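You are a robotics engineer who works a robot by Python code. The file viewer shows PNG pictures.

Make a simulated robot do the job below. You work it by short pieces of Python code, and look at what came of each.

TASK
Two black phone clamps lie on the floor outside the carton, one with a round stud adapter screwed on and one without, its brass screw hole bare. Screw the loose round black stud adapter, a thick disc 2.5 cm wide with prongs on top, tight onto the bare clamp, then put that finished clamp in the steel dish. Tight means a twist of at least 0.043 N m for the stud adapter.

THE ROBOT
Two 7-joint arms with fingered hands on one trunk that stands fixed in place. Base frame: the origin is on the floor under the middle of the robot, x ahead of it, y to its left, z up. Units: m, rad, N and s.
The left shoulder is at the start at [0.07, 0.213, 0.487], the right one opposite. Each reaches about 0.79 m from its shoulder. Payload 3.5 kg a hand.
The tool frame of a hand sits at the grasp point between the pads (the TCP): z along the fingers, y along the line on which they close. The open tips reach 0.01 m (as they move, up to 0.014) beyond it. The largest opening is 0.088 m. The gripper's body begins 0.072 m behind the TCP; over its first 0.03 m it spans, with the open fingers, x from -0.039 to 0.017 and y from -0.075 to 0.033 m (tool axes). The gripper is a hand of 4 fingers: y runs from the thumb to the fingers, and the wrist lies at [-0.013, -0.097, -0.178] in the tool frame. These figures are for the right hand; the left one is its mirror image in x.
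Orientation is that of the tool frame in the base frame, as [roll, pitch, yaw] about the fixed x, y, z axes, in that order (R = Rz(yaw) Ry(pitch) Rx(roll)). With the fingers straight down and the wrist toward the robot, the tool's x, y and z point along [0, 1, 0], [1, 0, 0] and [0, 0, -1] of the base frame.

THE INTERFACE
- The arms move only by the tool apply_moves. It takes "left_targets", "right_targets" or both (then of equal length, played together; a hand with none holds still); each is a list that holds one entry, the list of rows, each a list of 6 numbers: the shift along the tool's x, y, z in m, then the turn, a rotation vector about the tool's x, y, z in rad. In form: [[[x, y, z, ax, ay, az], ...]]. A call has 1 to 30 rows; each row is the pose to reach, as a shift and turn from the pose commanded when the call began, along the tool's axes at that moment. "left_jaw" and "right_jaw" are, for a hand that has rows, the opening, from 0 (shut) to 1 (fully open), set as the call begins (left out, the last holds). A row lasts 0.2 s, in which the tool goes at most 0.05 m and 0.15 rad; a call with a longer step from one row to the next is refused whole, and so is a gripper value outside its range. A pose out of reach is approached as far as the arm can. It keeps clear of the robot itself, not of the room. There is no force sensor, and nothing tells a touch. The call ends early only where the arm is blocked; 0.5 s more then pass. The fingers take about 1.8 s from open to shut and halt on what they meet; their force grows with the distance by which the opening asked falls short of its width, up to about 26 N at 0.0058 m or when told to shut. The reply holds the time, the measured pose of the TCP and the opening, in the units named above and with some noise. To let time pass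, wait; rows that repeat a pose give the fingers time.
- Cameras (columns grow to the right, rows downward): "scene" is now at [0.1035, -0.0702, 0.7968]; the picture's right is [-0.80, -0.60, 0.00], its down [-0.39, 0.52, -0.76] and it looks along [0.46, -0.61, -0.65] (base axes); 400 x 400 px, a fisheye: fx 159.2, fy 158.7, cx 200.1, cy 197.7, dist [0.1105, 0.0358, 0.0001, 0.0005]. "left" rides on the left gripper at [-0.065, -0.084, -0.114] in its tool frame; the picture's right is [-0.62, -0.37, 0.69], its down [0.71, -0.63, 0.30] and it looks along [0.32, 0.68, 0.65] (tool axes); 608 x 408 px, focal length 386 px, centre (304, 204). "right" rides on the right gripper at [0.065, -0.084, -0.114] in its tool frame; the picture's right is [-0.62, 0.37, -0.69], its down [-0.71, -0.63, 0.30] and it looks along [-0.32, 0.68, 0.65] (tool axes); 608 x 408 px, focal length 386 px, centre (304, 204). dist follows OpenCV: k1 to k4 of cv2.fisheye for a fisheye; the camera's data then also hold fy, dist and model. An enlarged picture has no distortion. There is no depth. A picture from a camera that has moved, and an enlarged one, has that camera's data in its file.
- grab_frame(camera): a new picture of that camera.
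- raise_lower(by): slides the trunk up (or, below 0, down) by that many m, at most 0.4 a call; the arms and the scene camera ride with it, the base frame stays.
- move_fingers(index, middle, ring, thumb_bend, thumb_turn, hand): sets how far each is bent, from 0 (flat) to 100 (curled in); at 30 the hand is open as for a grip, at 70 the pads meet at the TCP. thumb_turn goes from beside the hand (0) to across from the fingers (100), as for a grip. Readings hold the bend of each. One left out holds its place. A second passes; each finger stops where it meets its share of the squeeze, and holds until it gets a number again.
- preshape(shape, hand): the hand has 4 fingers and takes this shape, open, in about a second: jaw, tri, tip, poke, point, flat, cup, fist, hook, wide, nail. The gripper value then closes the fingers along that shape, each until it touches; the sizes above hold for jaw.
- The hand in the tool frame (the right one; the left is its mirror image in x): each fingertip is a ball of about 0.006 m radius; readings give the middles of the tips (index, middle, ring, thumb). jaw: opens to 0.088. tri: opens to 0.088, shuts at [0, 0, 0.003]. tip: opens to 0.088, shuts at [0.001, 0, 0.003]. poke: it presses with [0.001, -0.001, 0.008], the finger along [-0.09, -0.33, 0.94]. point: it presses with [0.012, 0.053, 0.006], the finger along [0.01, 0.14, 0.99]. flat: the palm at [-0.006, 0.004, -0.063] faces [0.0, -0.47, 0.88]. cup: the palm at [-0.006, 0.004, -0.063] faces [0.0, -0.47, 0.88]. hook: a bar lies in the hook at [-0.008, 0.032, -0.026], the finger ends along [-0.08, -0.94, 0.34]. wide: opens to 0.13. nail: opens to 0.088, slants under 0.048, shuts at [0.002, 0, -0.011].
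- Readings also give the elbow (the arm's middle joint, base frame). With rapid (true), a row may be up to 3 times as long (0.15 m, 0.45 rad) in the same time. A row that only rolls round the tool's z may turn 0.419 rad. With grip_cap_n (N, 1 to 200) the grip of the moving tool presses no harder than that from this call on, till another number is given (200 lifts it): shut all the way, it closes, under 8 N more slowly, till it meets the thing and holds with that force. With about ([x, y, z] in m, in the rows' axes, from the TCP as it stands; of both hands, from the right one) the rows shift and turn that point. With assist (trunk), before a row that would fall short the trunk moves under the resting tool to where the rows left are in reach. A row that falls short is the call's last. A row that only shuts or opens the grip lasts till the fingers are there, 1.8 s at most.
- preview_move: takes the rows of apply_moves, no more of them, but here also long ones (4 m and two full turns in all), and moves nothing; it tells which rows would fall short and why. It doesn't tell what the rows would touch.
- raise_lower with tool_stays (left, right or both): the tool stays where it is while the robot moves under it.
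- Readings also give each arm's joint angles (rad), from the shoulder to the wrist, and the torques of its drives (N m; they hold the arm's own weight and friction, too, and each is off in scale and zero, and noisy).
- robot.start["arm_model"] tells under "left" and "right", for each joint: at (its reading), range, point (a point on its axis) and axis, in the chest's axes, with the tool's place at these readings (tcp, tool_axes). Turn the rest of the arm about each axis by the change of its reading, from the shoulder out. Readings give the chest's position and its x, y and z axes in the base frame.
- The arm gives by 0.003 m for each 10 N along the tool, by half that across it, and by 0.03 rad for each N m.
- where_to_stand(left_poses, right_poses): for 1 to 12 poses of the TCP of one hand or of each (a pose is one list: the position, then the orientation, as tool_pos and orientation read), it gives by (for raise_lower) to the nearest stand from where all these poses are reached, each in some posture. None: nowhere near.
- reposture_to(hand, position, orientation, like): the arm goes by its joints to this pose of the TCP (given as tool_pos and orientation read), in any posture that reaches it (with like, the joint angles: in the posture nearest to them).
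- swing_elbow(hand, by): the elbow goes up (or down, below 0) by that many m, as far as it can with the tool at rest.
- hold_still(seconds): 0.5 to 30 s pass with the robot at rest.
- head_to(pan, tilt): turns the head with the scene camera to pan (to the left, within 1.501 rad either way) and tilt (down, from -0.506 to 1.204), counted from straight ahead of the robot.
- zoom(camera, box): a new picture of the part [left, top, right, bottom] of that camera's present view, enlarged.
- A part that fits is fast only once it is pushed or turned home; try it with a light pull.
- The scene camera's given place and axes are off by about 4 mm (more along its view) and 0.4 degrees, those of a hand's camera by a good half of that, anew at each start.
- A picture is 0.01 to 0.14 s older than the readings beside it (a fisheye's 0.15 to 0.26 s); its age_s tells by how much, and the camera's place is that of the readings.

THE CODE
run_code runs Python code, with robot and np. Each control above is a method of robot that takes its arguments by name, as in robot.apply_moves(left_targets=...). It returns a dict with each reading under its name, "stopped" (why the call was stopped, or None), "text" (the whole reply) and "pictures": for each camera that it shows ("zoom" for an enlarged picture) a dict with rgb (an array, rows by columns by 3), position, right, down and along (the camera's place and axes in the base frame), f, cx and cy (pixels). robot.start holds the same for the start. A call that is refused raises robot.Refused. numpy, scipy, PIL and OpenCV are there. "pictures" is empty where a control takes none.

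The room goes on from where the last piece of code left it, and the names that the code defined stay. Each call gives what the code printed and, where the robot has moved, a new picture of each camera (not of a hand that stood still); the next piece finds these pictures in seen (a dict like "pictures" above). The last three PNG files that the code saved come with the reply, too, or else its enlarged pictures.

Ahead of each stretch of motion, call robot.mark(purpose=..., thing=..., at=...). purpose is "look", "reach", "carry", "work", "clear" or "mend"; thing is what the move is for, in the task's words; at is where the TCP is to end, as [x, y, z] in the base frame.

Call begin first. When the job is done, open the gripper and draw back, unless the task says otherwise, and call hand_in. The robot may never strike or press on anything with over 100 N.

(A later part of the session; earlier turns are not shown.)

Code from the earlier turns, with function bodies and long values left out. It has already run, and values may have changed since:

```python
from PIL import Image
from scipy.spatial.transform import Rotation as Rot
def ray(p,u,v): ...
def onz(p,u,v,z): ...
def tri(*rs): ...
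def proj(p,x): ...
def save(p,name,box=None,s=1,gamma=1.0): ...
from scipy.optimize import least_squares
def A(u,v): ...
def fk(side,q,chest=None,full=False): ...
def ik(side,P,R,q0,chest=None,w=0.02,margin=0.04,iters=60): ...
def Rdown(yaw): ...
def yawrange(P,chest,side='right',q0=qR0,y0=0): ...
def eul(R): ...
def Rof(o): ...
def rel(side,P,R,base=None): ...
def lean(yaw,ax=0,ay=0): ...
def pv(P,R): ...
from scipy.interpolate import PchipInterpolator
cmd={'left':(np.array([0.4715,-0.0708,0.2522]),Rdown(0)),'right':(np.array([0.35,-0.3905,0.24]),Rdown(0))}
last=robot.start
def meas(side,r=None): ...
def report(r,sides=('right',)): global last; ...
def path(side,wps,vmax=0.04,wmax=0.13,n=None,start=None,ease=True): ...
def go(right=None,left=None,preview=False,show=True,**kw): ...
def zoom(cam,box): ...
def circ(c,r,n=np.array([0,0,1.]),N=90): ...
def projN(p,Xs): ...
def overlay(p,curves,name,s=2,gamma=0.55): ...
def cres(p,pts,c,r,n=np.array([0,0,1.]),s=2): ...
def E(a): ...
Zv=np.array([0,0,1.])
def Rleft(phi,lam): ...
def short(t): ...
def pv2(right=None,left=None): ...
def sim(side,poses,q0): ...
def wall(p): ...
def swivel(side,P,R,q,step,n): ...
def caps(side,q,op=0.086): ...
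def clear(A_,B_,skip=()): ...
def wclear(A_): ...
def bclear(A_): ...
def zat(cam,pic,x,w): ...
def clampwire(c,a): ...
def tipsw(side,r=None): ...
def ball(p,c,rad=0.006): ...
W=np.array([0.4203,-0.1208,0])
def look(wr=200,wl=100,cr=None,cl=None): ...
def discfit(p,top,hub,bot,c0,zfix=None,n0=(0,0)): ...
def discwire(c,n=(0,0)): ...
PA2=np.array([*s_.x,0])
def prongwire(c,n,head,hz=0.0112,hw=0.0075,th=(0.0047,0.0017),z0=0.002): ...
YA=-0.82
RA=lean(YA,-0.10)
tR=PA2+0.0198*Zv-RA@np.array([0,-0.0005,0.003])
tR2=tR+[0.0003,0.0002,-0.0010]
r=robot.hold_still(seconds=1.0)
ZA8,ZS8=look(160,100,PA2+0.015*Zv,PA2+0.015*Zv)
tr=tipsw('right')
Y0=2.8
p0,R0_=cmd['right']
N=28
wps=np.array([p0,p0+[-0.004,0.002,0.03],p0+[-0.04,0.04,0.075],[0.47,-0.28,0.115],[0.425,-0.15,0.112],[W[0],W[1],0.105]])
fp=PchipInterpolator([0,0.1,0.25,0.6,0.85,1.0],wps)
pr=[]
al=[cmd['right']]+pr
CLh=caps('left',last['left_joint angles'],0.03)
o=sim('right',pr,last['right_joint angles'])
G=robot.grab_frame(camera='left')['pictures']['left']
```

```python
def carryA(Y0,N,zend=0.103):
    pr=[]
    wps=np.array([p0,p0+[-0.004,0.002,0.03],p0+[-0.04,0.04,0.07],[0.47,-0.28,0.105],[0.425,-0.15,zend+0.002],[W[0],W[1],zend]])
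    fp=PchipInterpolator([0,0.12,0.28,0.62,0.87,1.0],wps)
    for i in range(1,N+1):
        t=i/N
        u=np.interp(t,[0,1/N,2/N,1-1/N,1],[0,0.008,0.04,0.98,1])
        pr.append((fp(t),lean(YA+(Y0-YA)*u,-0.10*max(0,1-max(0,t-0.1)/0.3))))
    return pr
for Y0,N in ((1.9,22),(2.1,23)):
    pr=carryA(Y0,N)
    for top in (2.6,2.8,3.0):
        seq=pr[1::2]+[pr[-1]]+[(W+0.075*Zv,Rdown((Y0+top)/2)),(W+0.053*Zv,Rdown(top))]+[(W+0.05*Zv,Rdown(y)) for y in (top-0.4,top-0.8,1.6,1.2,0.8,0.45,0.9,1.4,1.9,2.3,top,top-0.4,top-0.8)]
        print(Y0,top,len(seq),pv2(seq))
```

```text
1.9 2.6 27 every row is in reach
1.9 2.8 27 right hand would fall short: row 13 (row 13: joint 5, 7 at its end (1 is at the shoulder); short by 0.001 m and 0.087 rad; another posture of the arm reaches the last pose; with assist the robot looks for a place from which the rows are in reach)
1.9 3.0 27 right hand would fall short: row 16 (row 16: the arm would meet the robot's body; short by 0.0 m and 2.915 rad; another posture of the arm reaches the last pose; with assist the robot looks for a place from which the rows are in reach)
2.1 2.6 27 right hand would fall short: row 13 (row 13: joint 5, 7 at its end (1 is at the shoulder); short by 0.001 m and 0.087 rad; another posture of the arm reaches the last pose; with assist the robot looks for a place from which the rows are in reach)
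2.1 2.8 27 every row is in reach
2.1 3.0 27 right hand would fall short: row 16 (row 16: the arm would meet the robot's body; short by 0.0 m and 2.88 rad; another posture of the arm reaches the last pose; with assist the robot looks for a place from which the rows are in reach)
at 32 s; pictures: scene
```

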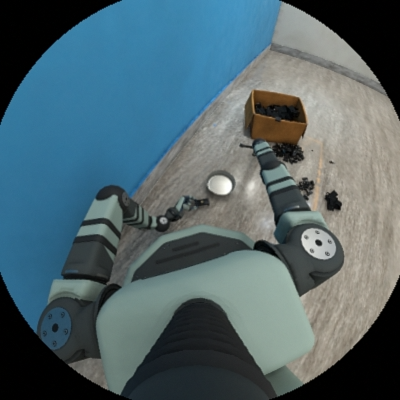

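```python
pr=carryA(1.9,22)
al=[cmd['right']]+pr
print(max(Rot.from_matrix(al[i][1].T@al[i+1][1]).magnitude() for i in range(len(pr))))
rr=go(right=pr,preview=True)
if 'every row' in rr['text']:
    robot.mark(purpose='carry',thing='stud adapter to the brass screw hole',at=[float(W[0]),float(W[1]),0.053])
    r=go(right=pr,right_jaw=0.0,grip_cap_n=10); report(r,('left',)); print([l for l in r['text'].split('\n') if 'allow' in l])
    P,R=meas('right'); c=P+R@[0,0,0.012]
    ZA9,ZS9=look(150,200,c,c); R9=r
    save(ZA9,'a.png',None,2,0.45); save(ZS9,'b.png',None,2,0.45)
```

```text
0.13541743543096924
every row is in reach
right fingertips at the last pose, as now bent (base frame): [[0.41, -0.114, 0.1], [0.424, -0.11, 0.1], [0.441, -0.119, 0.154], [0.422, -0.129, 0.1]]
t 37.5 stopped None chest [0.0021, -0.0006, 0.4442]
right pos [ 0.4198 -0.122   0.1039] err mm [-0.5 -1.2  0.9] rot err [-0.0007  0.004   0.0004] open 0.0042 bend [67.0, 68.0, 100.0, 69.0, 100.0]
  tips [[0.0064, 0.0095, 0.0019], [-0.0087, 0.0084, 0.0023], [-0.0207, -0.0036, -0.0551], [0.0001, -0.0078, 0.0033]] 
  q [1.916, -0.182, -0.412, 1.625, -1.145, -0.33, -1.52] tau [14.21, 1.02, -1.28, -2.5, -1.04, 0.16, -0.03]
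t 37.5 stopped None chest [0.0021, -0.0006, 0.4442]
left pos [ 0.4228 -0.0936  0.0233] err mm [ 0.1 -0.2  0.4] rot err [0.0021 0.0045 0.0016] open 0.0248 bend [58.0, 100.0, 100.0, 60.0, 100.0]
  tips [[0.0001, 0.018, 0.0033], [0.007, -0.0021, -0.0491], [0.0209, -0.0039, -0.0551], [0.0007, -0.02, 0.0023]] 
  q [1.363, -0.175, 0.049, 1.447, -1.012, 0.745, -0.047] tau [12.52, -1.08, 1.2, -0.03, -0.97, 0.15, -0.18]
["right joints allow a turn about the tool's z of: [1.396, -1.222]"]
at 38 s; pictures: scene, right, a.png, b.png
```

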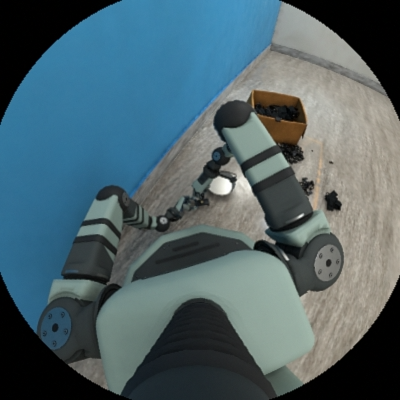

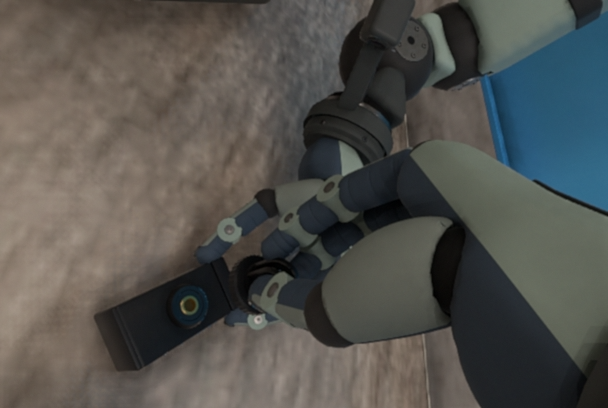

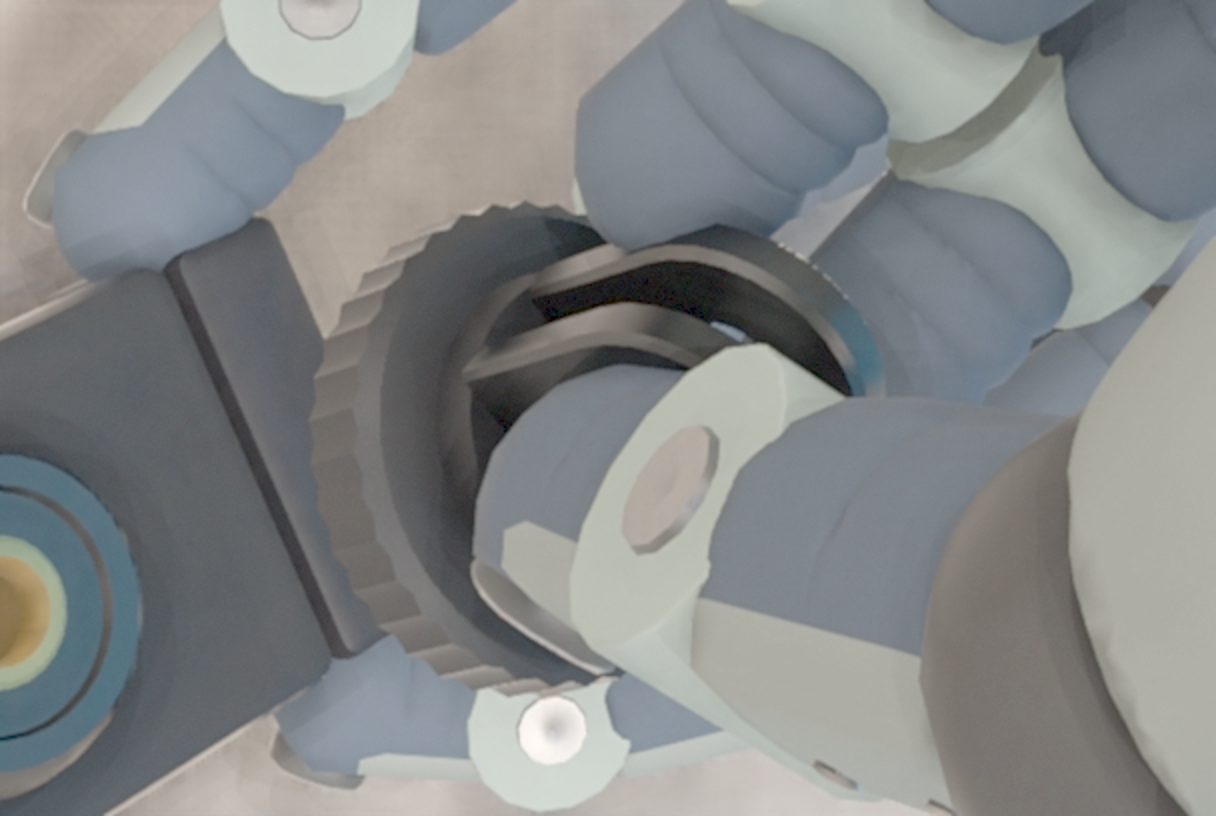

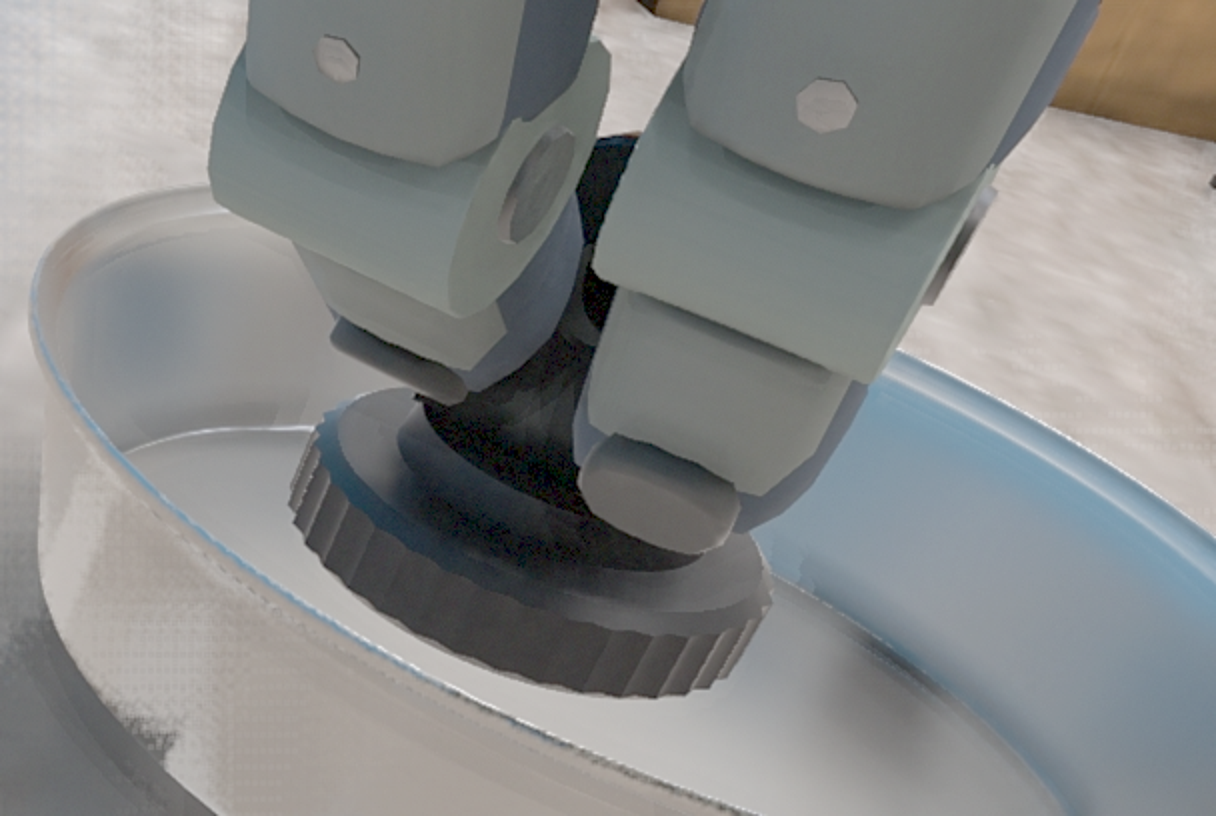

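```python
ZH9,ZHL9=look(90,110,W+0.03*Zv,W+0.03*Zv)
topR=[(520,218),(465,250),(415,310),(386,380),(381,450),(392,515),(425,590),(470,645),(520,678)]
botR=[(365,272),(340,312),(315,375),(311,425),(313,470),(320,520),(340,572),(372,618),(412,657),(470,690)]
hubR=[(500,290),(462,335),(443,400),(443,460),(460,520)]
topL=[(375,392),(346,410),(337,440),(350,475),(390,520),(450,558),(560,598),(660,613),(725,605),(760,585),(762,560)]
botL=[(290,505),(305,540),(335,575),(400,625),(480,665),(560,688),(620,698),(690,693),(730,675)]
hubL=[(400,425),(402,460),(440,505),(520,548),(600,567),(660,572),(700,557)]
def fit2(data,c0,free_off=True):
    def f(v):
        n=np.array([v[3],v[4],1.]); n/=np.linalg.norm(n); out=[]
        for k,(p,top,hub,bot) in enumerate(data):
            c=np.array(v[:3])
            if k==1 and free_off: c=c+v[6:9]
            for pts,cc,rad in ((top,c,0.0115),(hub,c,0.0083),(bot,c-v[5]*n,0.0125)):
                if len(pts): out+=list(pres(p,pts,cc,rad,n))
        return np.r_[out,v[6:9]*100,(v[5]-0.0046)*1000]
    return least_squares(f,[*c0,0,0,0.0046,0,0,0],x_scale=[.001,.001,.001,.02,.02,.001,.001,.001,.001])
def pres(p,pts,c,rad,n,s=2):
    # image distance to the projected circle, in mm at the object
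    C=projN(p,circ(c,rad,n,N=120))*s; pts=np.array(pts,float)
    a=C[:-1];b=C[1:];ab=b-a
    t=np.clip(((pts[:,None]-a)*ab).sum(-1)/(ab*ab).sum(-1),0,1)
    d=pts[:,None]-(a+t[...,None]*ab); dn=np.linalg.norm(d,axis=-1); j=dn.argmin(1); i=np.arange(len(pts))
    sg=np.sign(ab[j,0]*d[i,j,1]-ab[j,1]*d[i,j,0])
    z=(np.array(c)-p['position'])@p['along']
    return sg*dn[i,j]/s/p['f']*z*1000
P,R=meas('right')
s_=fit2([(ZA9,topR,hubR,botR),(ZS9,topL,hubL,botL)],P+R@[0,0.0005,0.0135]); v=s_.x
print(v.round(4),np.abs(s_.fun).max().round(2),np.sqrt((s_.fun**2).mean()).round(3))
print('in tool',(R.T@(v[:3]-P)).round(4),(R.T@np.array([v[3],v[4],1])).round(3))
overlay(ZA9,discwire(v[:3],v[3:5]),'a.png',gamma=0.45); overlay(ZS9,discwire(v[:3]+v[6:9],v[3:5]),'b.png',gamma=0.45)
Image.fromarray(np.hstack([(255*(z_['rgb']/255.)**0.7).astype(np.uint8) for z_ in (ZH9,ZHL9)])).save('c.png')
```

```text
[ 0.42   -0.1239  0.0899  0.001   0.0247  0.0044 -0.0012  0.0051 -0.0022] 0.65 0.243
in tool [ 0.0004 -0.0019  0.014 ] [-0.005  0.024 -1.   ]
at 38 s; pictures: a.png, b.png, c.png
```

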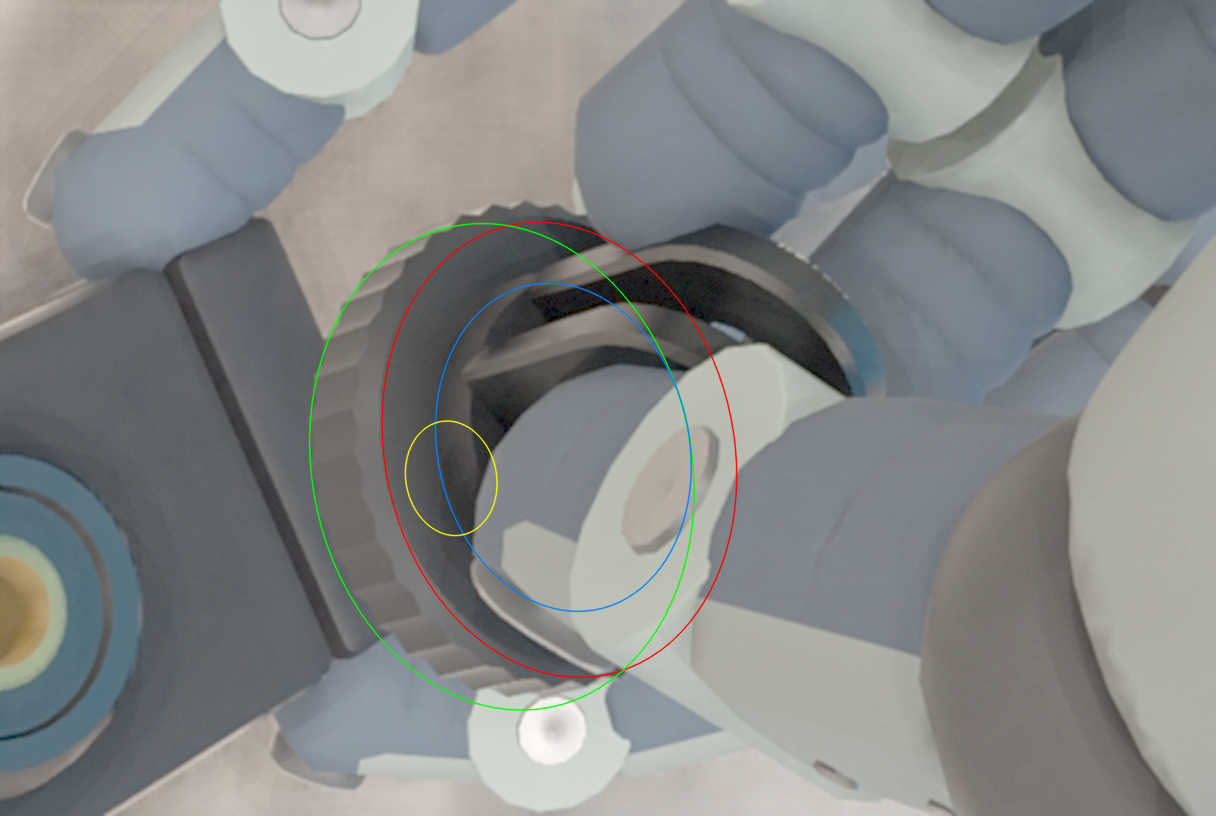

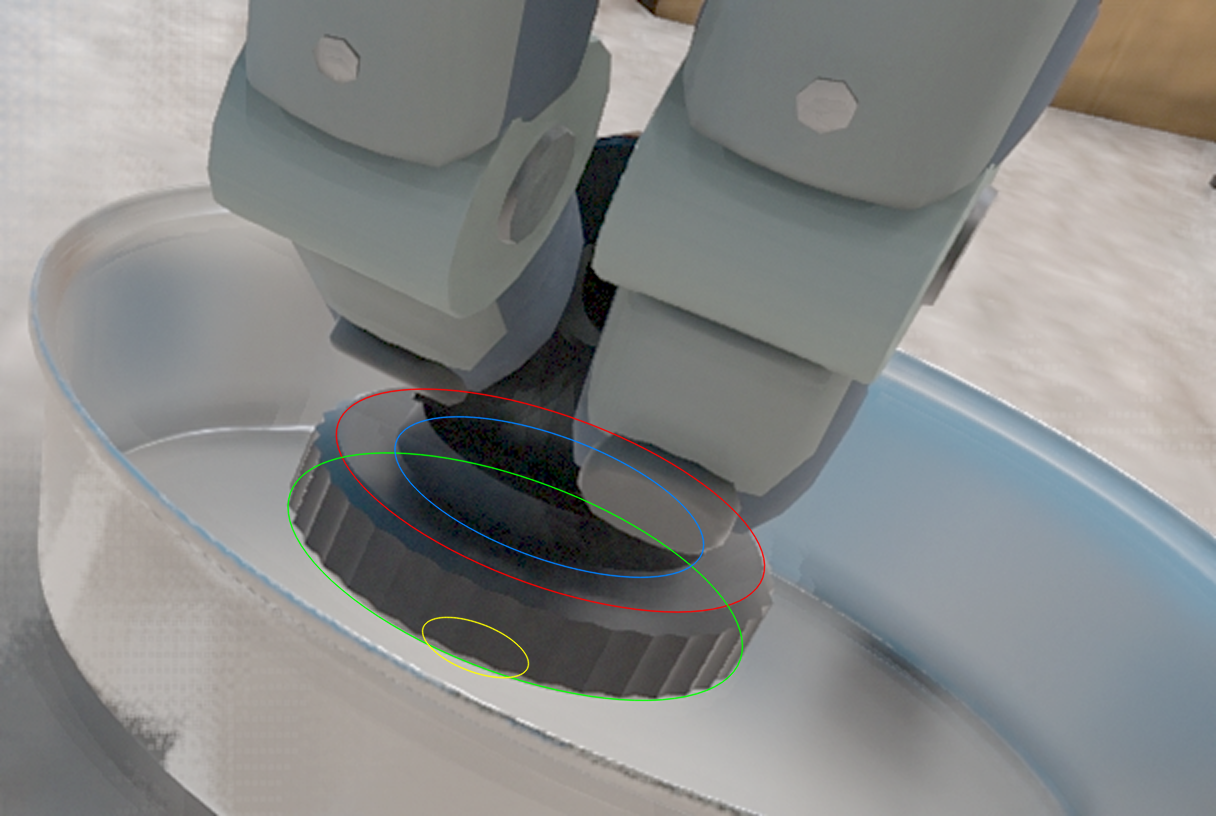

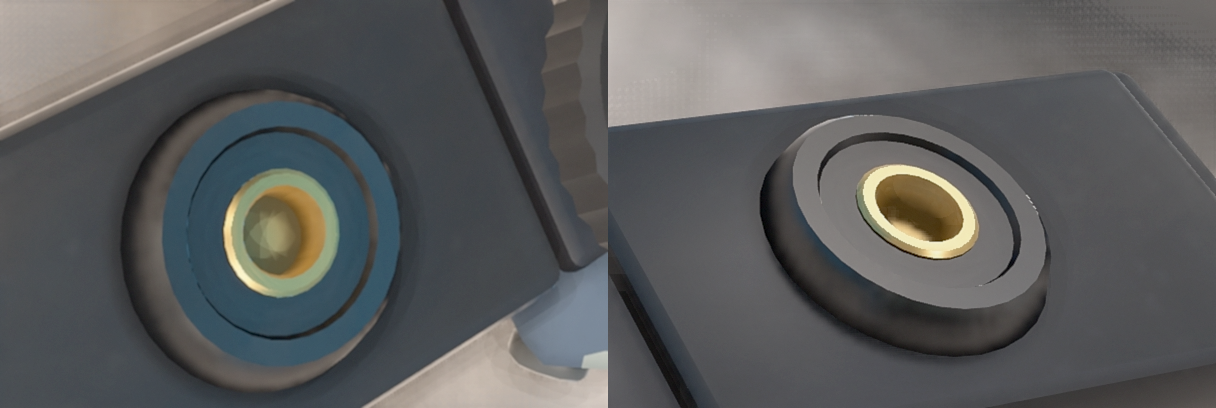

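```python
def px(l,dx=0): return [((u-dx)*2,v*2) for u,v in l]
bossR=px([(163,235),(175,175),(215,122),(280,101),(345,120),(387,170),(400,230),(385,290),(345,345),(285,366),(225,350),(180,300)])
inR=px([(244,235),(252,200),(285,184),(315,200),(326,232),(315,265),(285,280),(255,265)])
bossL=px([(793,175),(810,135),(865,115),(930,127),(990,163),(1030,205),(1046,250),(1030,290),(975,309),(910,295),(845,255),(805,210)],608)
inL=px([(874,195),(885,177),(905,173),(935,182),(957,202),(964,222),(955,237),(935,242),(905,233),(882,214)],608)
def f(v): return np.r_[pres(ZH9,bossR,v[:3],v[3],Zv),pres(ZH9,inR,v[:3],v[4],Zv),pres(ZHL9,bossL,v[:3],v[3],Zv),pres(ZHL9,inL,v[:3],v[4],Zv)]
s_=least_squares(f,[0.42,-0.121,0.03,0.0098,0.0032],x_scale=0.001); print('hole',s_.x.round(4),np.abs(s_.fun).max().round(2))
cs=[]
for p_,b_,i_ in ((ZH9,bossR,inR),(ZHL9,bossL,inL)):
    s1=least_squares(lambda v: np.r_[pres(p_,b_,[v[0],v[1],0.029],v[2],Zv),pres(p_,i_,[v[0],v[1],0.029],v[3],Zv)],[0.42,-0.121,0.0098,0.0032],x_scale=0.001); print(s1.x.round(5),np.abs(s1.fun).max().round(2))
    d=np.array([*s1.x[:2],0.029])-p_['position']; cs.append((p_['position'],d/np.linalg.norm(d)))
print(tri(*cs))
def fit1(p,top,hub,bot,c0,n=(0,0)):
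    # centre on a fixed height, free scale -> ray through the centre
    nn=np.array([*n,1.]); nn/=np.linalg.norm(nn)
    def f(v):
        c=np.array([v[0],v[1],c0[2]]); k=v[2]; out=[]
        for pts,cc,rad in ((top,c,0.0115*k),(hub,c,0.0081*k),(bot,c-0.0044*k*nn,0.0125*k)):
            if len(pts): out+=list(pres(p,pts,cc,rad,nn))
        return np.r_[out,(k-1)*10]
    s=least_squares(f,[c0[0],c0[1],1.0],x_scale=[.001,.001,.02]); d=np.array([*s.x[:2],c0[2]])-p['position']
    return (p['position'],d/np.linalg.norm(d)),s
a,sa=fit1(ZA9,topR,hubR,botR,[0.42,-0.122,0.089],(0,0.02)); b,sb=fit1(ZS9,topL,hubL,botL,[0.42,-0.122,0.089],(0,0.02))
print(sa.x.round(4),sb.x.round(4),np.abs(sa.fun).max(),np.abs(sb.fun).max()); x,e=tri(a,b); print(x,e,'in tool',R.T@(x-P))
```

```text
hole [ 0.4212 -0.1225  0.0287  0.0099  0.0035] 0.37
[ 0.42112 -0.12263  0.00992  0.00354] 0.18
[ 0.421   -0.12224  0.00988  0.00355] 0.36
(array([ 0.42117301, -0.12249607,  0.02874634]), [3.079230433522855e-06, 3.079230433431706e-06])
[ 0.4202 -0.1232  1.0114] [ 0.4169 -0.116   0.9794] 0.639763094528175 0.4225384744976324
[ 0.42077759 -0.12139614  0.08653858] [0.00013201764071503054, 0.0001320176407150026] in tool [-0.00118985  0.00024467  0.01735695]
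at 38 s; pictures: none, as the robot has not moved
```

```python
HOLE=np.array([0.4212,-0.1225,0.0287])
ct=np.array([-0.0010,0.0003,0.0174]); nt=np.array([-0.003,0.016,-1.0]); nt/=np.linalg.norm(nt)
def apose(c,yaw,ct=None,nt_=None):
    ct=globals()['ct'] if ct is None else ct; nt_=nt if nt_ is None else nt_
    R=Rdown(yaw); n=R@nt_; ax=np.cross(n,Zv); R=Rot.from_rotvec(ax).as_matrix()@R
    return np.array(c)-R@ct,R
Y1=2.35
pr=path('right',[apose(HOLE+0.025*Zv,Y1-0.08),apose(HOLE+0.0112*Zv,Y1)],n=6)
print(pv2(pr+[apose(HOLE+0.007*Zv,y) for y in (Y1,2.0,1.6,1.2,0.8,0.45)]))
rr=go(right=pr,preview=True)
if 'every row' in rr['text']:
    r=go(right=pr); print([l for l in r['text'].split('\n') if 'allow' in l])
    ZA10,ZS10=look(150,160,HOLE+0.005*Zv,HOLE+0.005*Zv); R10=r
    P,R=meas('right'); c=P+R@ct; print(c)
    save(ZA10,'a.png',None,2,0.45); save(ZS10,'b.png',None,2,0.45)
```

```text
every row is in reach
every row is in reach
right fingertips at the last pose, as now bent (base frame): [[0.409, -0.122, 0.054], [0.42, -0.113, 0.054], [0.439, -0.113, 0.112], [0.426, -0.13, 0.054]]
t 39.1 stopped None chest [0.0022, -0.0006, 0.4442]
right pos [ 0.4218 -0.1246  0.0581] err mm [ 0.9 -0.9  0.8] rot err [-0.0003  0.0025 -0.0026] open 0.0042 bend [67.0, 68.0, 100.0, 69.0, 100.0]
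  tips [[0.0064, 0.0095, 0.0019], [-0.0087, 0.0084, 0.0023], [-0.0207, -0.0036, -0.0551], [0.0001, -0.0078, 0.0033]] 
  q [1.703, -0.171, -0.414, 1.267, -1.197, -0.597, -1.679] tau [15.09, 0.72, -0.76, -2.7, -0.86, 0.16, 0.0]
["right joints allow a turn about the tool's z of: [6.109, -1.047]"]
[ 0.42210096 -0.12345466  0.04070898]
at 39 s; pictures: scene, right, a.png, b.png
```

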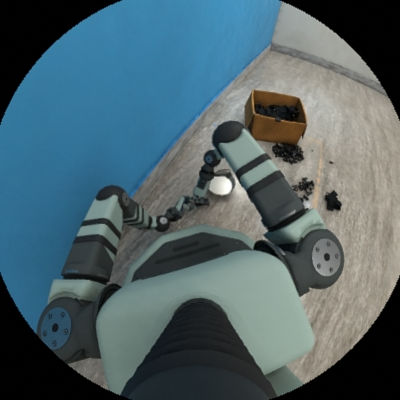

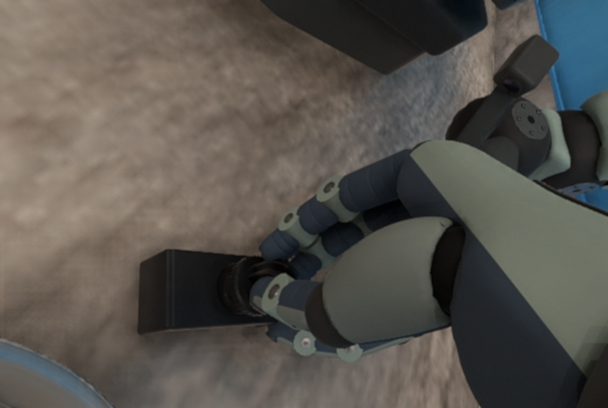

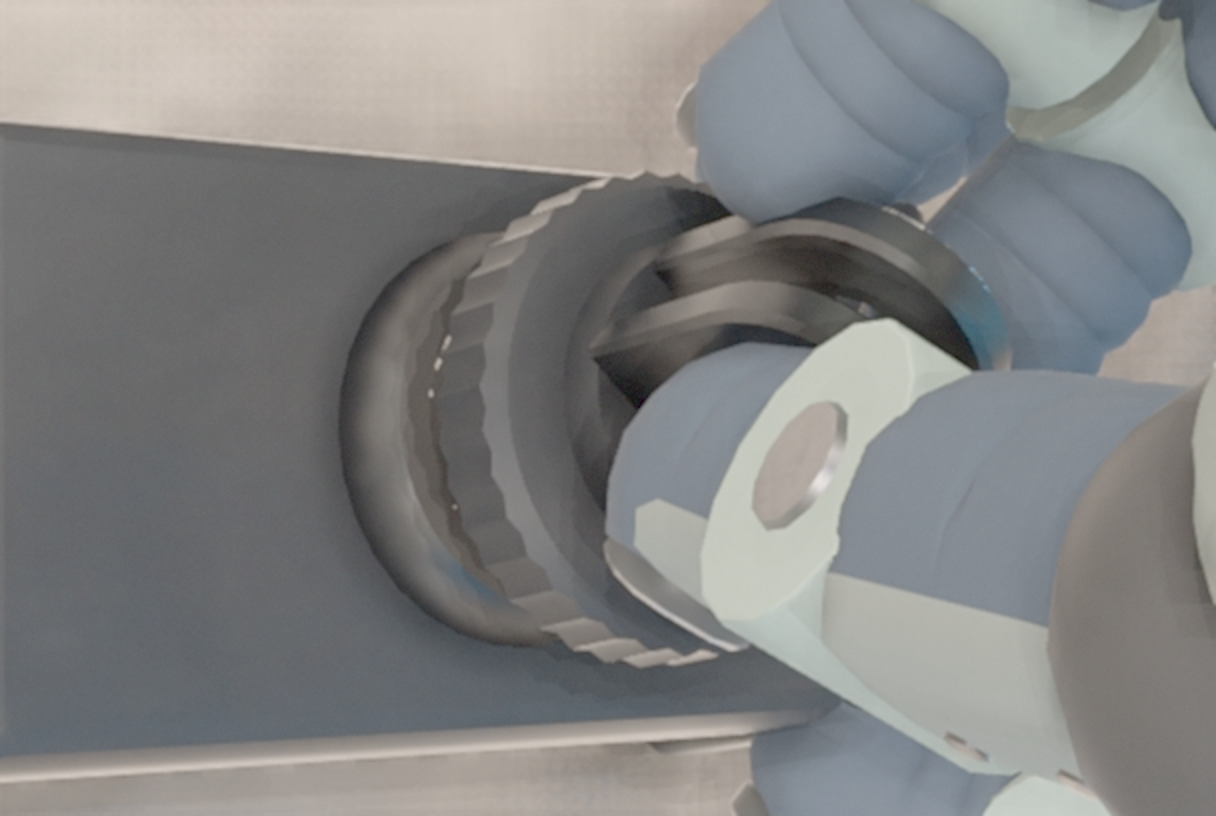

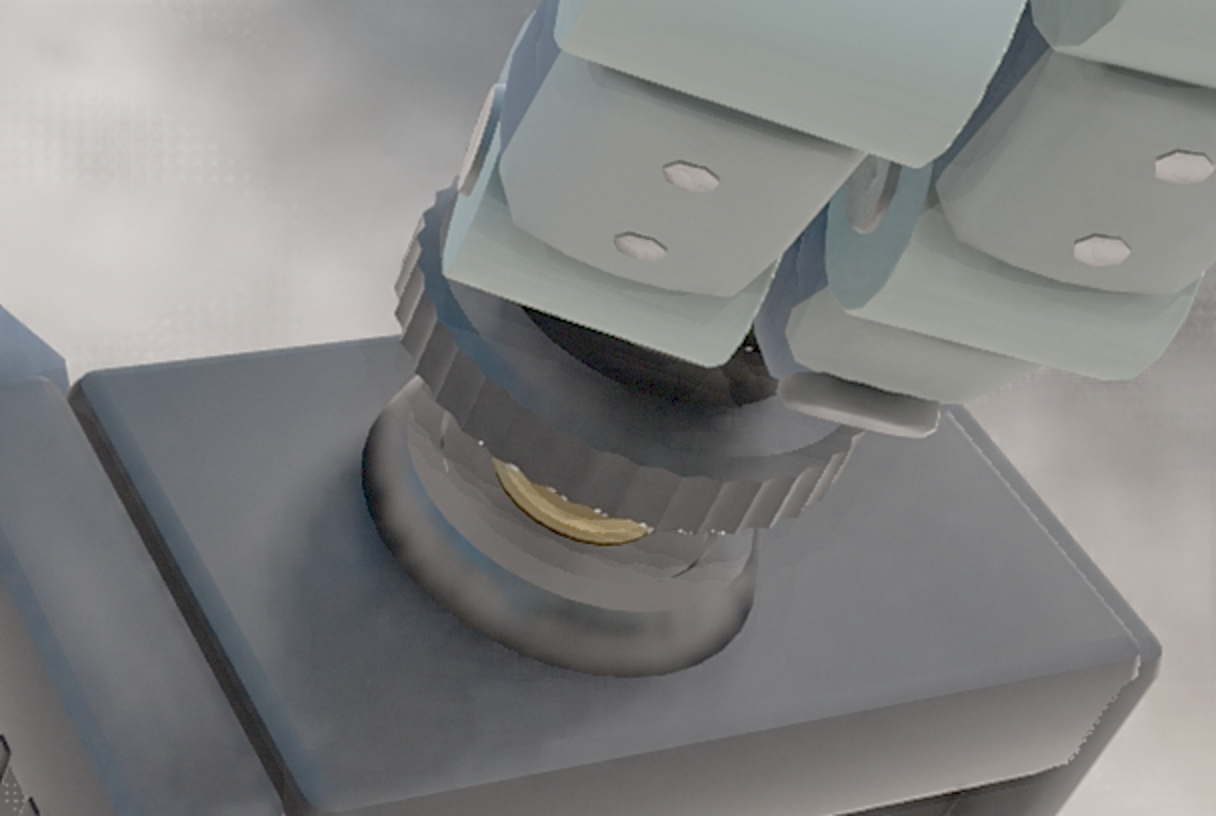

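```python
# boss base size from the earlier clear views
baseR9=px([(121,235),(135,170),(180,115),(245,90),(150,330),(200,375),(260,391)])
baseL9=px([(762,200),(775,165),(770,240),(810,295),(880,340),(960,356),(1020,338),(1047,295)],608)
s1=least_squares(lambda v: np.r_[pres(ZH9,baseR9,HOLE-v[0]*Zv,v[1],Zv),pres(ZHL9,baseL9,HOLE-v[0]*Zv,v[1],Zv)],[0.003,0.011],x_scale=0.001); print(s1.x,np.abs(s1.fun).max()); BH,BR=s1.x
def fitboss(p,base,top,z=0.0287):
    def f(v):
        c=np.array([v[0],v[1],z]); k=v[2]; out=list(pres(p,base,c-BH*k*Zv,BR*k,Zv))
        if len(top): out+=list(pres(p,top,c,0.0099*k,Zv))
        return np.r_[out,(k-1)*30]
    s=least_squares(f,[HOLE[0],HOLE[1],1.0],x_scale=[.001,.001,.02]); d=np.array([*s.x[:2],z])-p['position']
    return (p['position'],d/np.linalg.norm(d)),s
baseR=[(480,233),(420,255),(370,310),(345,375),(340,440),(355,510),(395,580),(460,632),(520,646)]
baseL=[(395,397),(370,430),(363,475),(380,540),(440,605),(530,657),(620,677),(700,662),(745,622),(757,570)]
btopL=[(408,420),(415,470),(455,530),(530,585),(620,610),(690,605),(735,580)]
a,sa=fitboss(ZA10,baseR,[]); b,sb=fitboss(ZS10,baseL,btopL); h,e=tri(a,b); print('hole',h.round(4),e,sa.x.round(4),sb.x.round(4),np.abs(sa.fun).max().round(2),np.abs(sb.fun).max().round(2))
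topR=[(640,188),(590,220),(540,280),(514,350),(509,420),(520,490),(553,560),(600,620),(650,650)]
botR=[(492,243),(466,283),(443,345),(437,395),(441,440),(448,490),(467,542),(500,590),(540,628),(598,660)]
hubR=[(625,262),(590,305),(570,370),(570,430),(587,490)]
topL=[(447,280),(470,330),(530,390),(610,432),(700,455),(780,455),(830,435)]
botL=[(395,312),(402,345),(420,378),(450,415),(495,455),(560,495),(620,520),(700,535),(760,530),(800,515)]
a,sa=fit1(ZA10,topR,hubR,botR,c); b,sb=fit1(ZS10,topL,[],botL,c); x,e=tri(a,b); print('disc',x.round(4),e,sa.x.round(4),sb.x.round(4),np.abs(sa.fun).max().round(2),np.abs(sb.fun).max().round(2))
print('disc-hole mm',((x-h)*1000).round(2),'in tool',(R.T@(x-P)).round(4))
overlay(ZA10,discwire(x)[:3]+[circ(h-BH*Zv,BR),circ(h,0.0035),circ(x-0.008*Zv,0.003)],'a.png',gamma=0.45); overlay(ZS10,discwire(x)[:3]+[circ(h-BH*Zv,BR),circ(h,0.0035),circ(x-0.008*Zv,0.003)],'b.png',gamma=0.45)
```

```text
[0.00351202 0.01144265] 0.22310759368948233
hole [ 0.4209 -0.1224  0.0288] [0.00013694386344053225, 0.00013694386344054402] [ 0.4208 -0.1224  1.0012] [ 0.4212 -0.1225  1.0043] 0.06 0.17
disc [ 0.4223 -0.1227  0.041 ] [0.00013876196820227012, 0.000138761968202294] [ 0.4224 -0.1224  1.0386] [ 0.4224 -0.1231  1.0124] 0.71 0.17
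disc-hole mm [ 1.38 -0.3  12.16] in tool [-0.0016  0.0007  0.0171]
at 39 s; pictures: a.png, b.png
```

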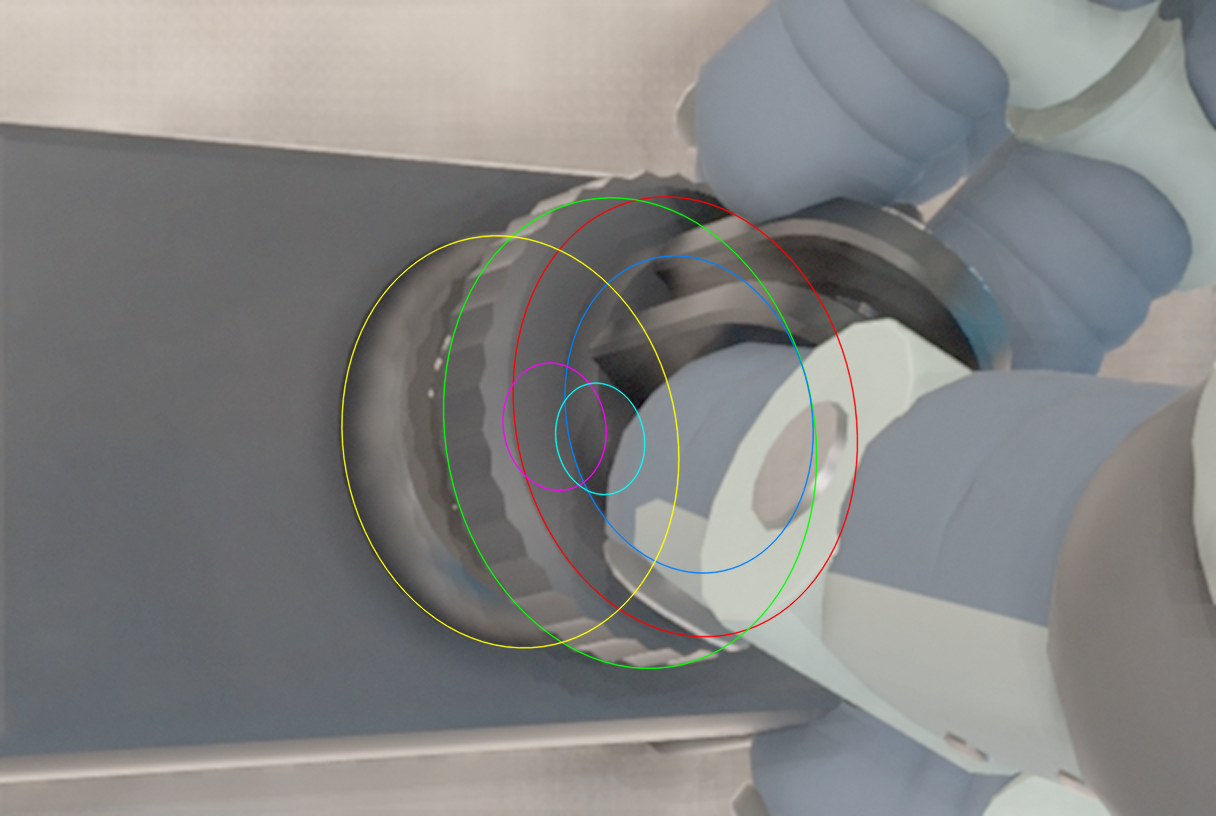

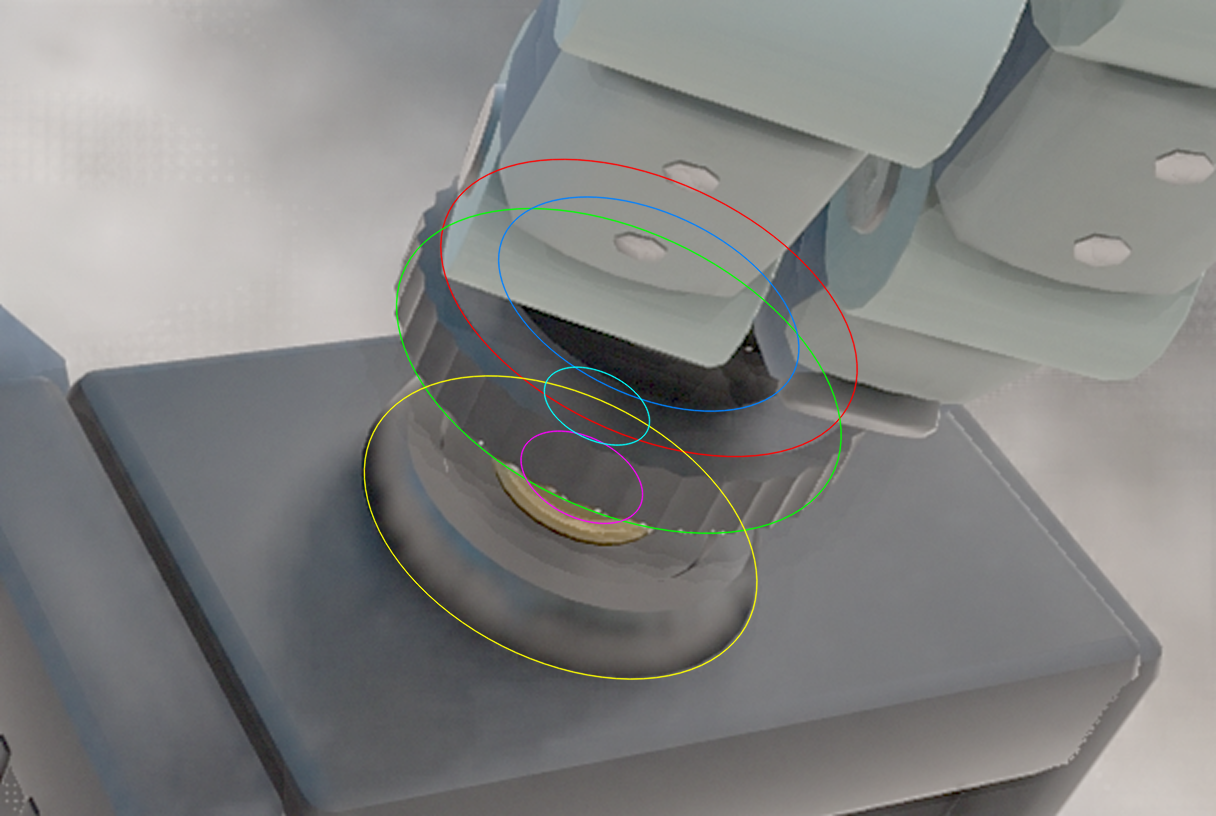

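```python
Pc,Rc=cmd['right']
robot.mark(purpose='work',thing='stud adapter into the brass screw hole',at=[float(HOLE[0]),float(HOLE[1]),0.053])
r=go(right=path('right',[(Pc+[-0.0010,0.0004,-0.0030],Rc)],n=2))
ZA11,ZS11=look(150,160,HOLE+0.005*Zv,HOLE+0.005*Zv)
P,R=meas('right'); ct=np.array([-0.0014,0.0007,0.0171]); x=P+R@ct; print(x,((x-h)*1000).round(2))
def wires(x,h): return discwire(x)[:3]+[circ(h-BH*Zv,BR),circ(h,0.0035),circ(x-0.008*Zv,0.003)]
overlay(ZA11,wires(x,h),'a.png',gamma=0.45); overlay(ZS11,wires(x,h),'b.png',gamma=0.45)
```

```text
t 39.7 stopped None chest [0.0022, -0.0005, 0.4442]
right pos [ 0.4205 -0.1245  0.0534] err mm [ 0.6 -1.2 -0.9] rot err [-0.0003  0.0025 -0.0036] open 0.0042 bend [67.0, 68.0, 100.0, 69.0, 100.0]
  tips [[0.0064, 0.0095, 0.0019], [-0.0087, 0.0084, 0.0023], [-0.0207, -0.0036, -0.0551], [-0.0003, -0.0089, 0.0027]] 
  q [1.696, -0.173, -0.415, 1.269, -1.192, -0.588, -1.682] tau [15.74, 1.01, -1.32, -2.68, -0.8, -0.02, -0.02]
[ 0.42081117 -0.12279333  0.03631637] [-0.12 -0.35  7.51]
at 40 s; pictures: scene, right, a.png, b.png
```

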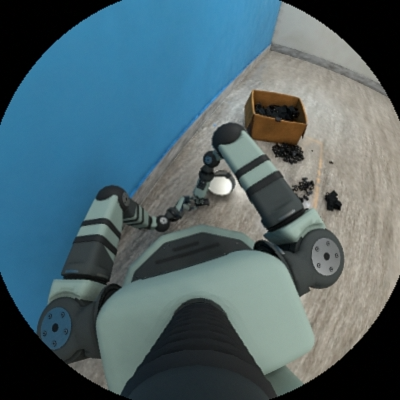

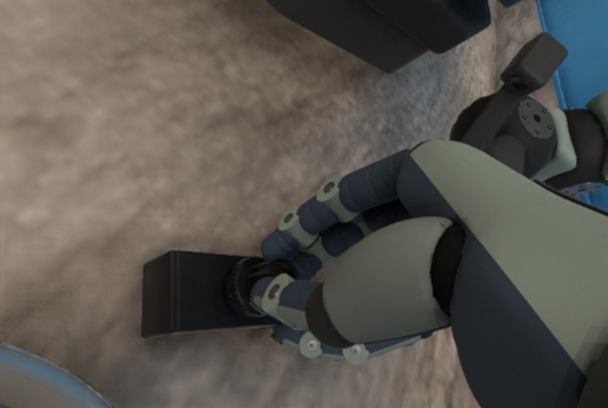

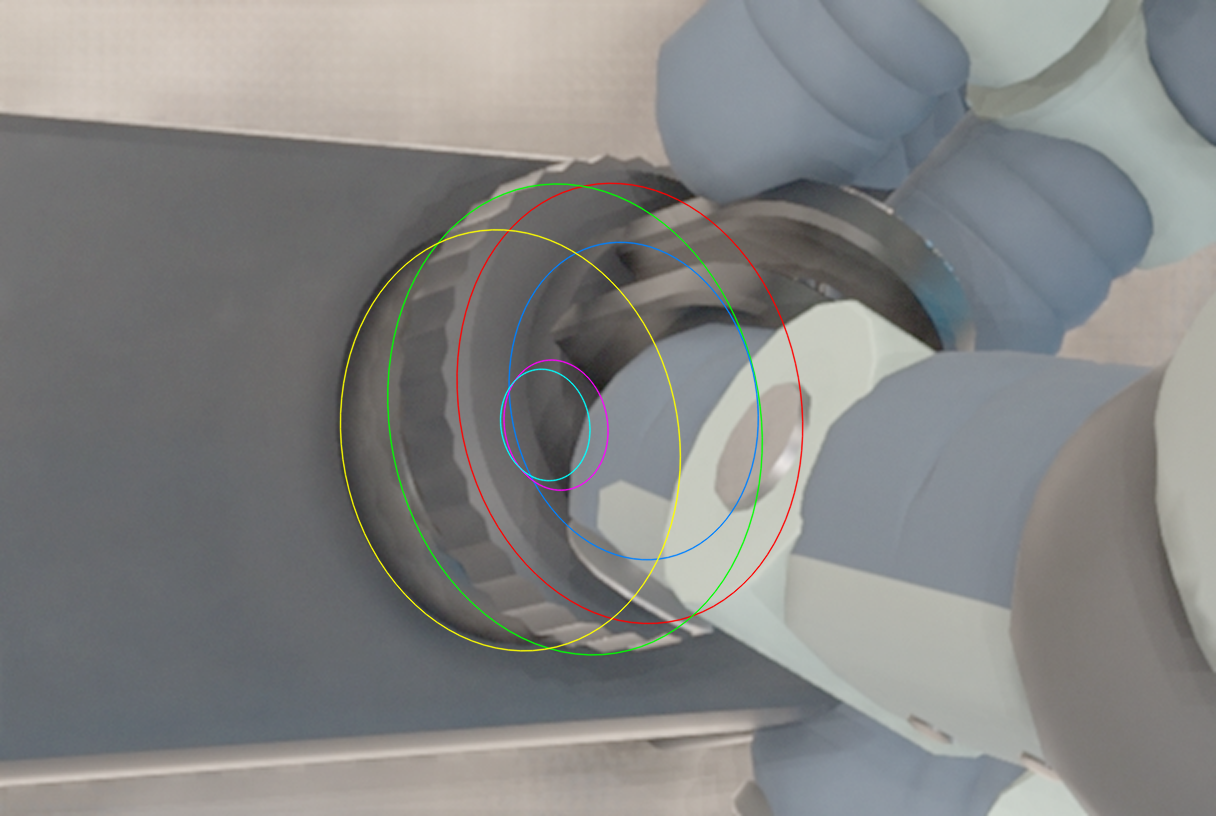

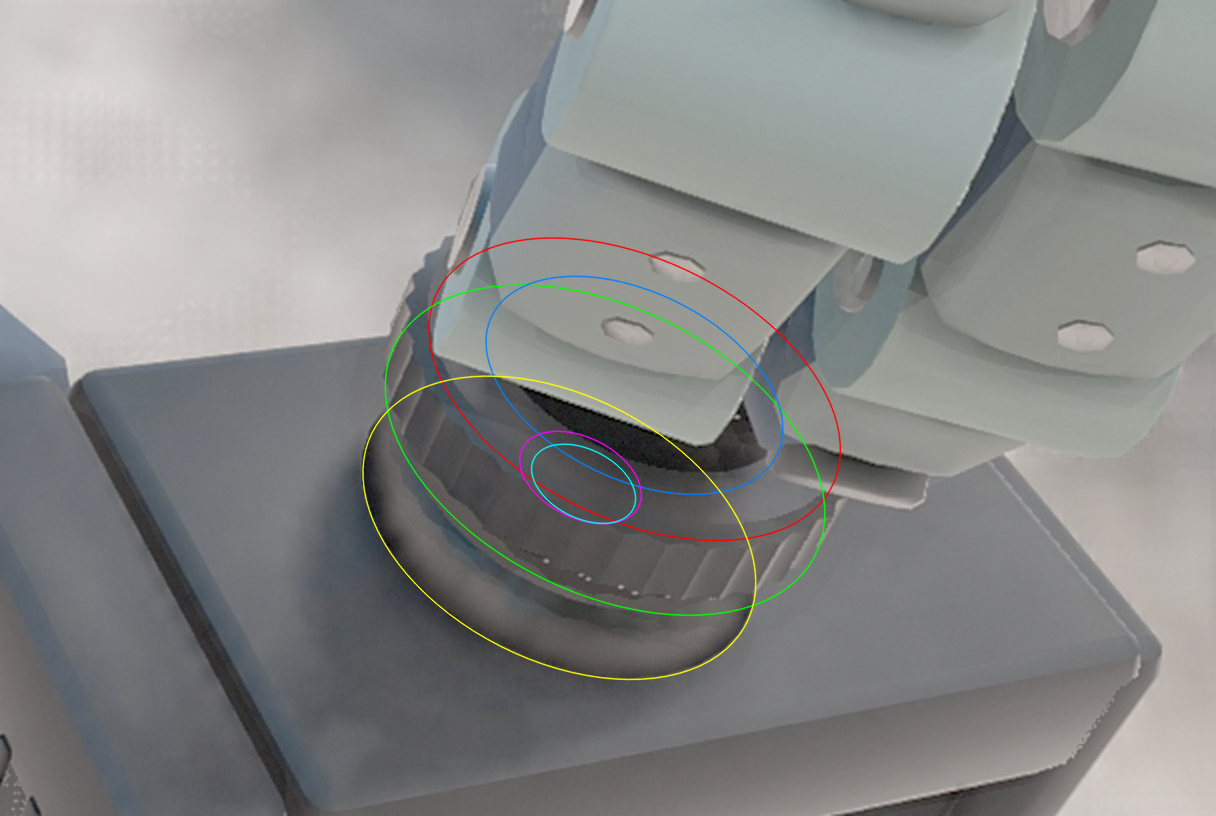

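```python
Pc,Rc=cmd['right']; c0=Pc+Rc@ct; print(c0)
c1=np.array([0.4206,-0.1218,c0[2]-0.0018])
Y2=0.55; N=13
pr=[(Pc-0.001*Zv,Rc)]
for i in range(1,N+1):
    t=i/N; R_=Rot.from_rotvec([0,0,-(Y1-Y2)*t]).as_matrix()@Rc
    c_=c0-0.001*Zv+(c1-c0+0.001*Zv)*min(1,t*1.5)
    pr.append((c_-R_@ct,R_))
o=sim('right',pr,last['right_joint angles']); CLh=caps('left',last['left_joint angles'],0.03)
print([clear(caps('right',x_[0],0.01),CLh) for x_ in o[::4]],clear(caps('right',o[-1][0],0.01),CLh))
rr=go(right=pr,preview=True)
if 'every row' in rr['text']:
    robot.mark(purpose='work',thing='screw the stud adapter onto the bare clamp',at=[float(v) for v in pr[-1][0]])
    r=go(right=pr); print([l for l in r['text'].split('\n') if 'allow' in l]); report(r,('left',))
    ZA12,ZS12=look(150,160,HOLE+0.005*Zv,HOLE+0.005*Zv)
    P,R=meas('right'); x=P+R@ct; print(x,((x-h)*1000).round(2))
    overlay(ZA12,wires(x,h),'a.png',gamma=0.45); overlay(ZS12,wires(x,h),'b.png',gamma=0.45)
```

```text
[ 0.42020627 -0.12153842  0.03720756]
[(0.012, ('f1', 't1')), (0.011, ('f1', 't1')), (0.008, ('f1', 'f1')), (0.006, ('f1', 'f1'))] (0.006, ('f1', 'f1'))
every row is in reach
right fingertips at the last pose, as now bent (base frame): [[0.423, -0.111, 0.05], [0.43, -0.124, 0.05], [0.425, -0.142, 0.108], [0.412, -0.126, 0.049]]
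t 42.9 stopped None chest [0.002, -0.0005, 0.4442]
right pos [ 0.4202 -0.1213  0.053 ] err mm [ 1.2 -0.2  0.5] rot err [0.0034 0.0002 0.0032] open 0.0051 bend [68.0, 69.0, 100.0, 68.0, 100.0]
  tips [[0.0064, 0.0095, 0.0019], [-0.0077, 0.0078, 0.0026], [-0.0207, -0.0036, -0.0551], [0.0005, -0.0071, 0.0025]] 
  q [1.923, -0.12, -0.105, 2.079, -0.543, 0.716, -0.677] tau [12.09, -0.04, 0.49, -0.13, -0.8, 0.28, -0.04]
["right joints allow a turn about the tool's z of: [4.363, -2.793]"]
t 42.9 stopped None chest [0.002, -0.0005, 0.4442]
left pos [ 0.4226 -0.0935  0.0232] err mm [-0.1 -0.1  0.3] rot err [0.0019 0.003  0.0002] open 0.0247 bend [58.0, 100.0, 100.0, 58.0, 100.0]
  tips [[-0.0001, 0.0186, 0.0031], [0.007, -0.0021, -0.0491], [0.0209, -0.0039, -0.0551], [-0.0003, -0.0197, 0.0019]] 
  q [1.363, -0.175, 0.049, 1.445, -1.014, 0.744, -0.049] tau [13.54, -0.6, 1.43, -0.22, -1.16, 0.3, -0.11]
[ 0.42178703 -0.12196539  0.03591496] [0.85 0.48 7.1 ]
at 43 s; pictures: scene, right, a.png, b.png
```

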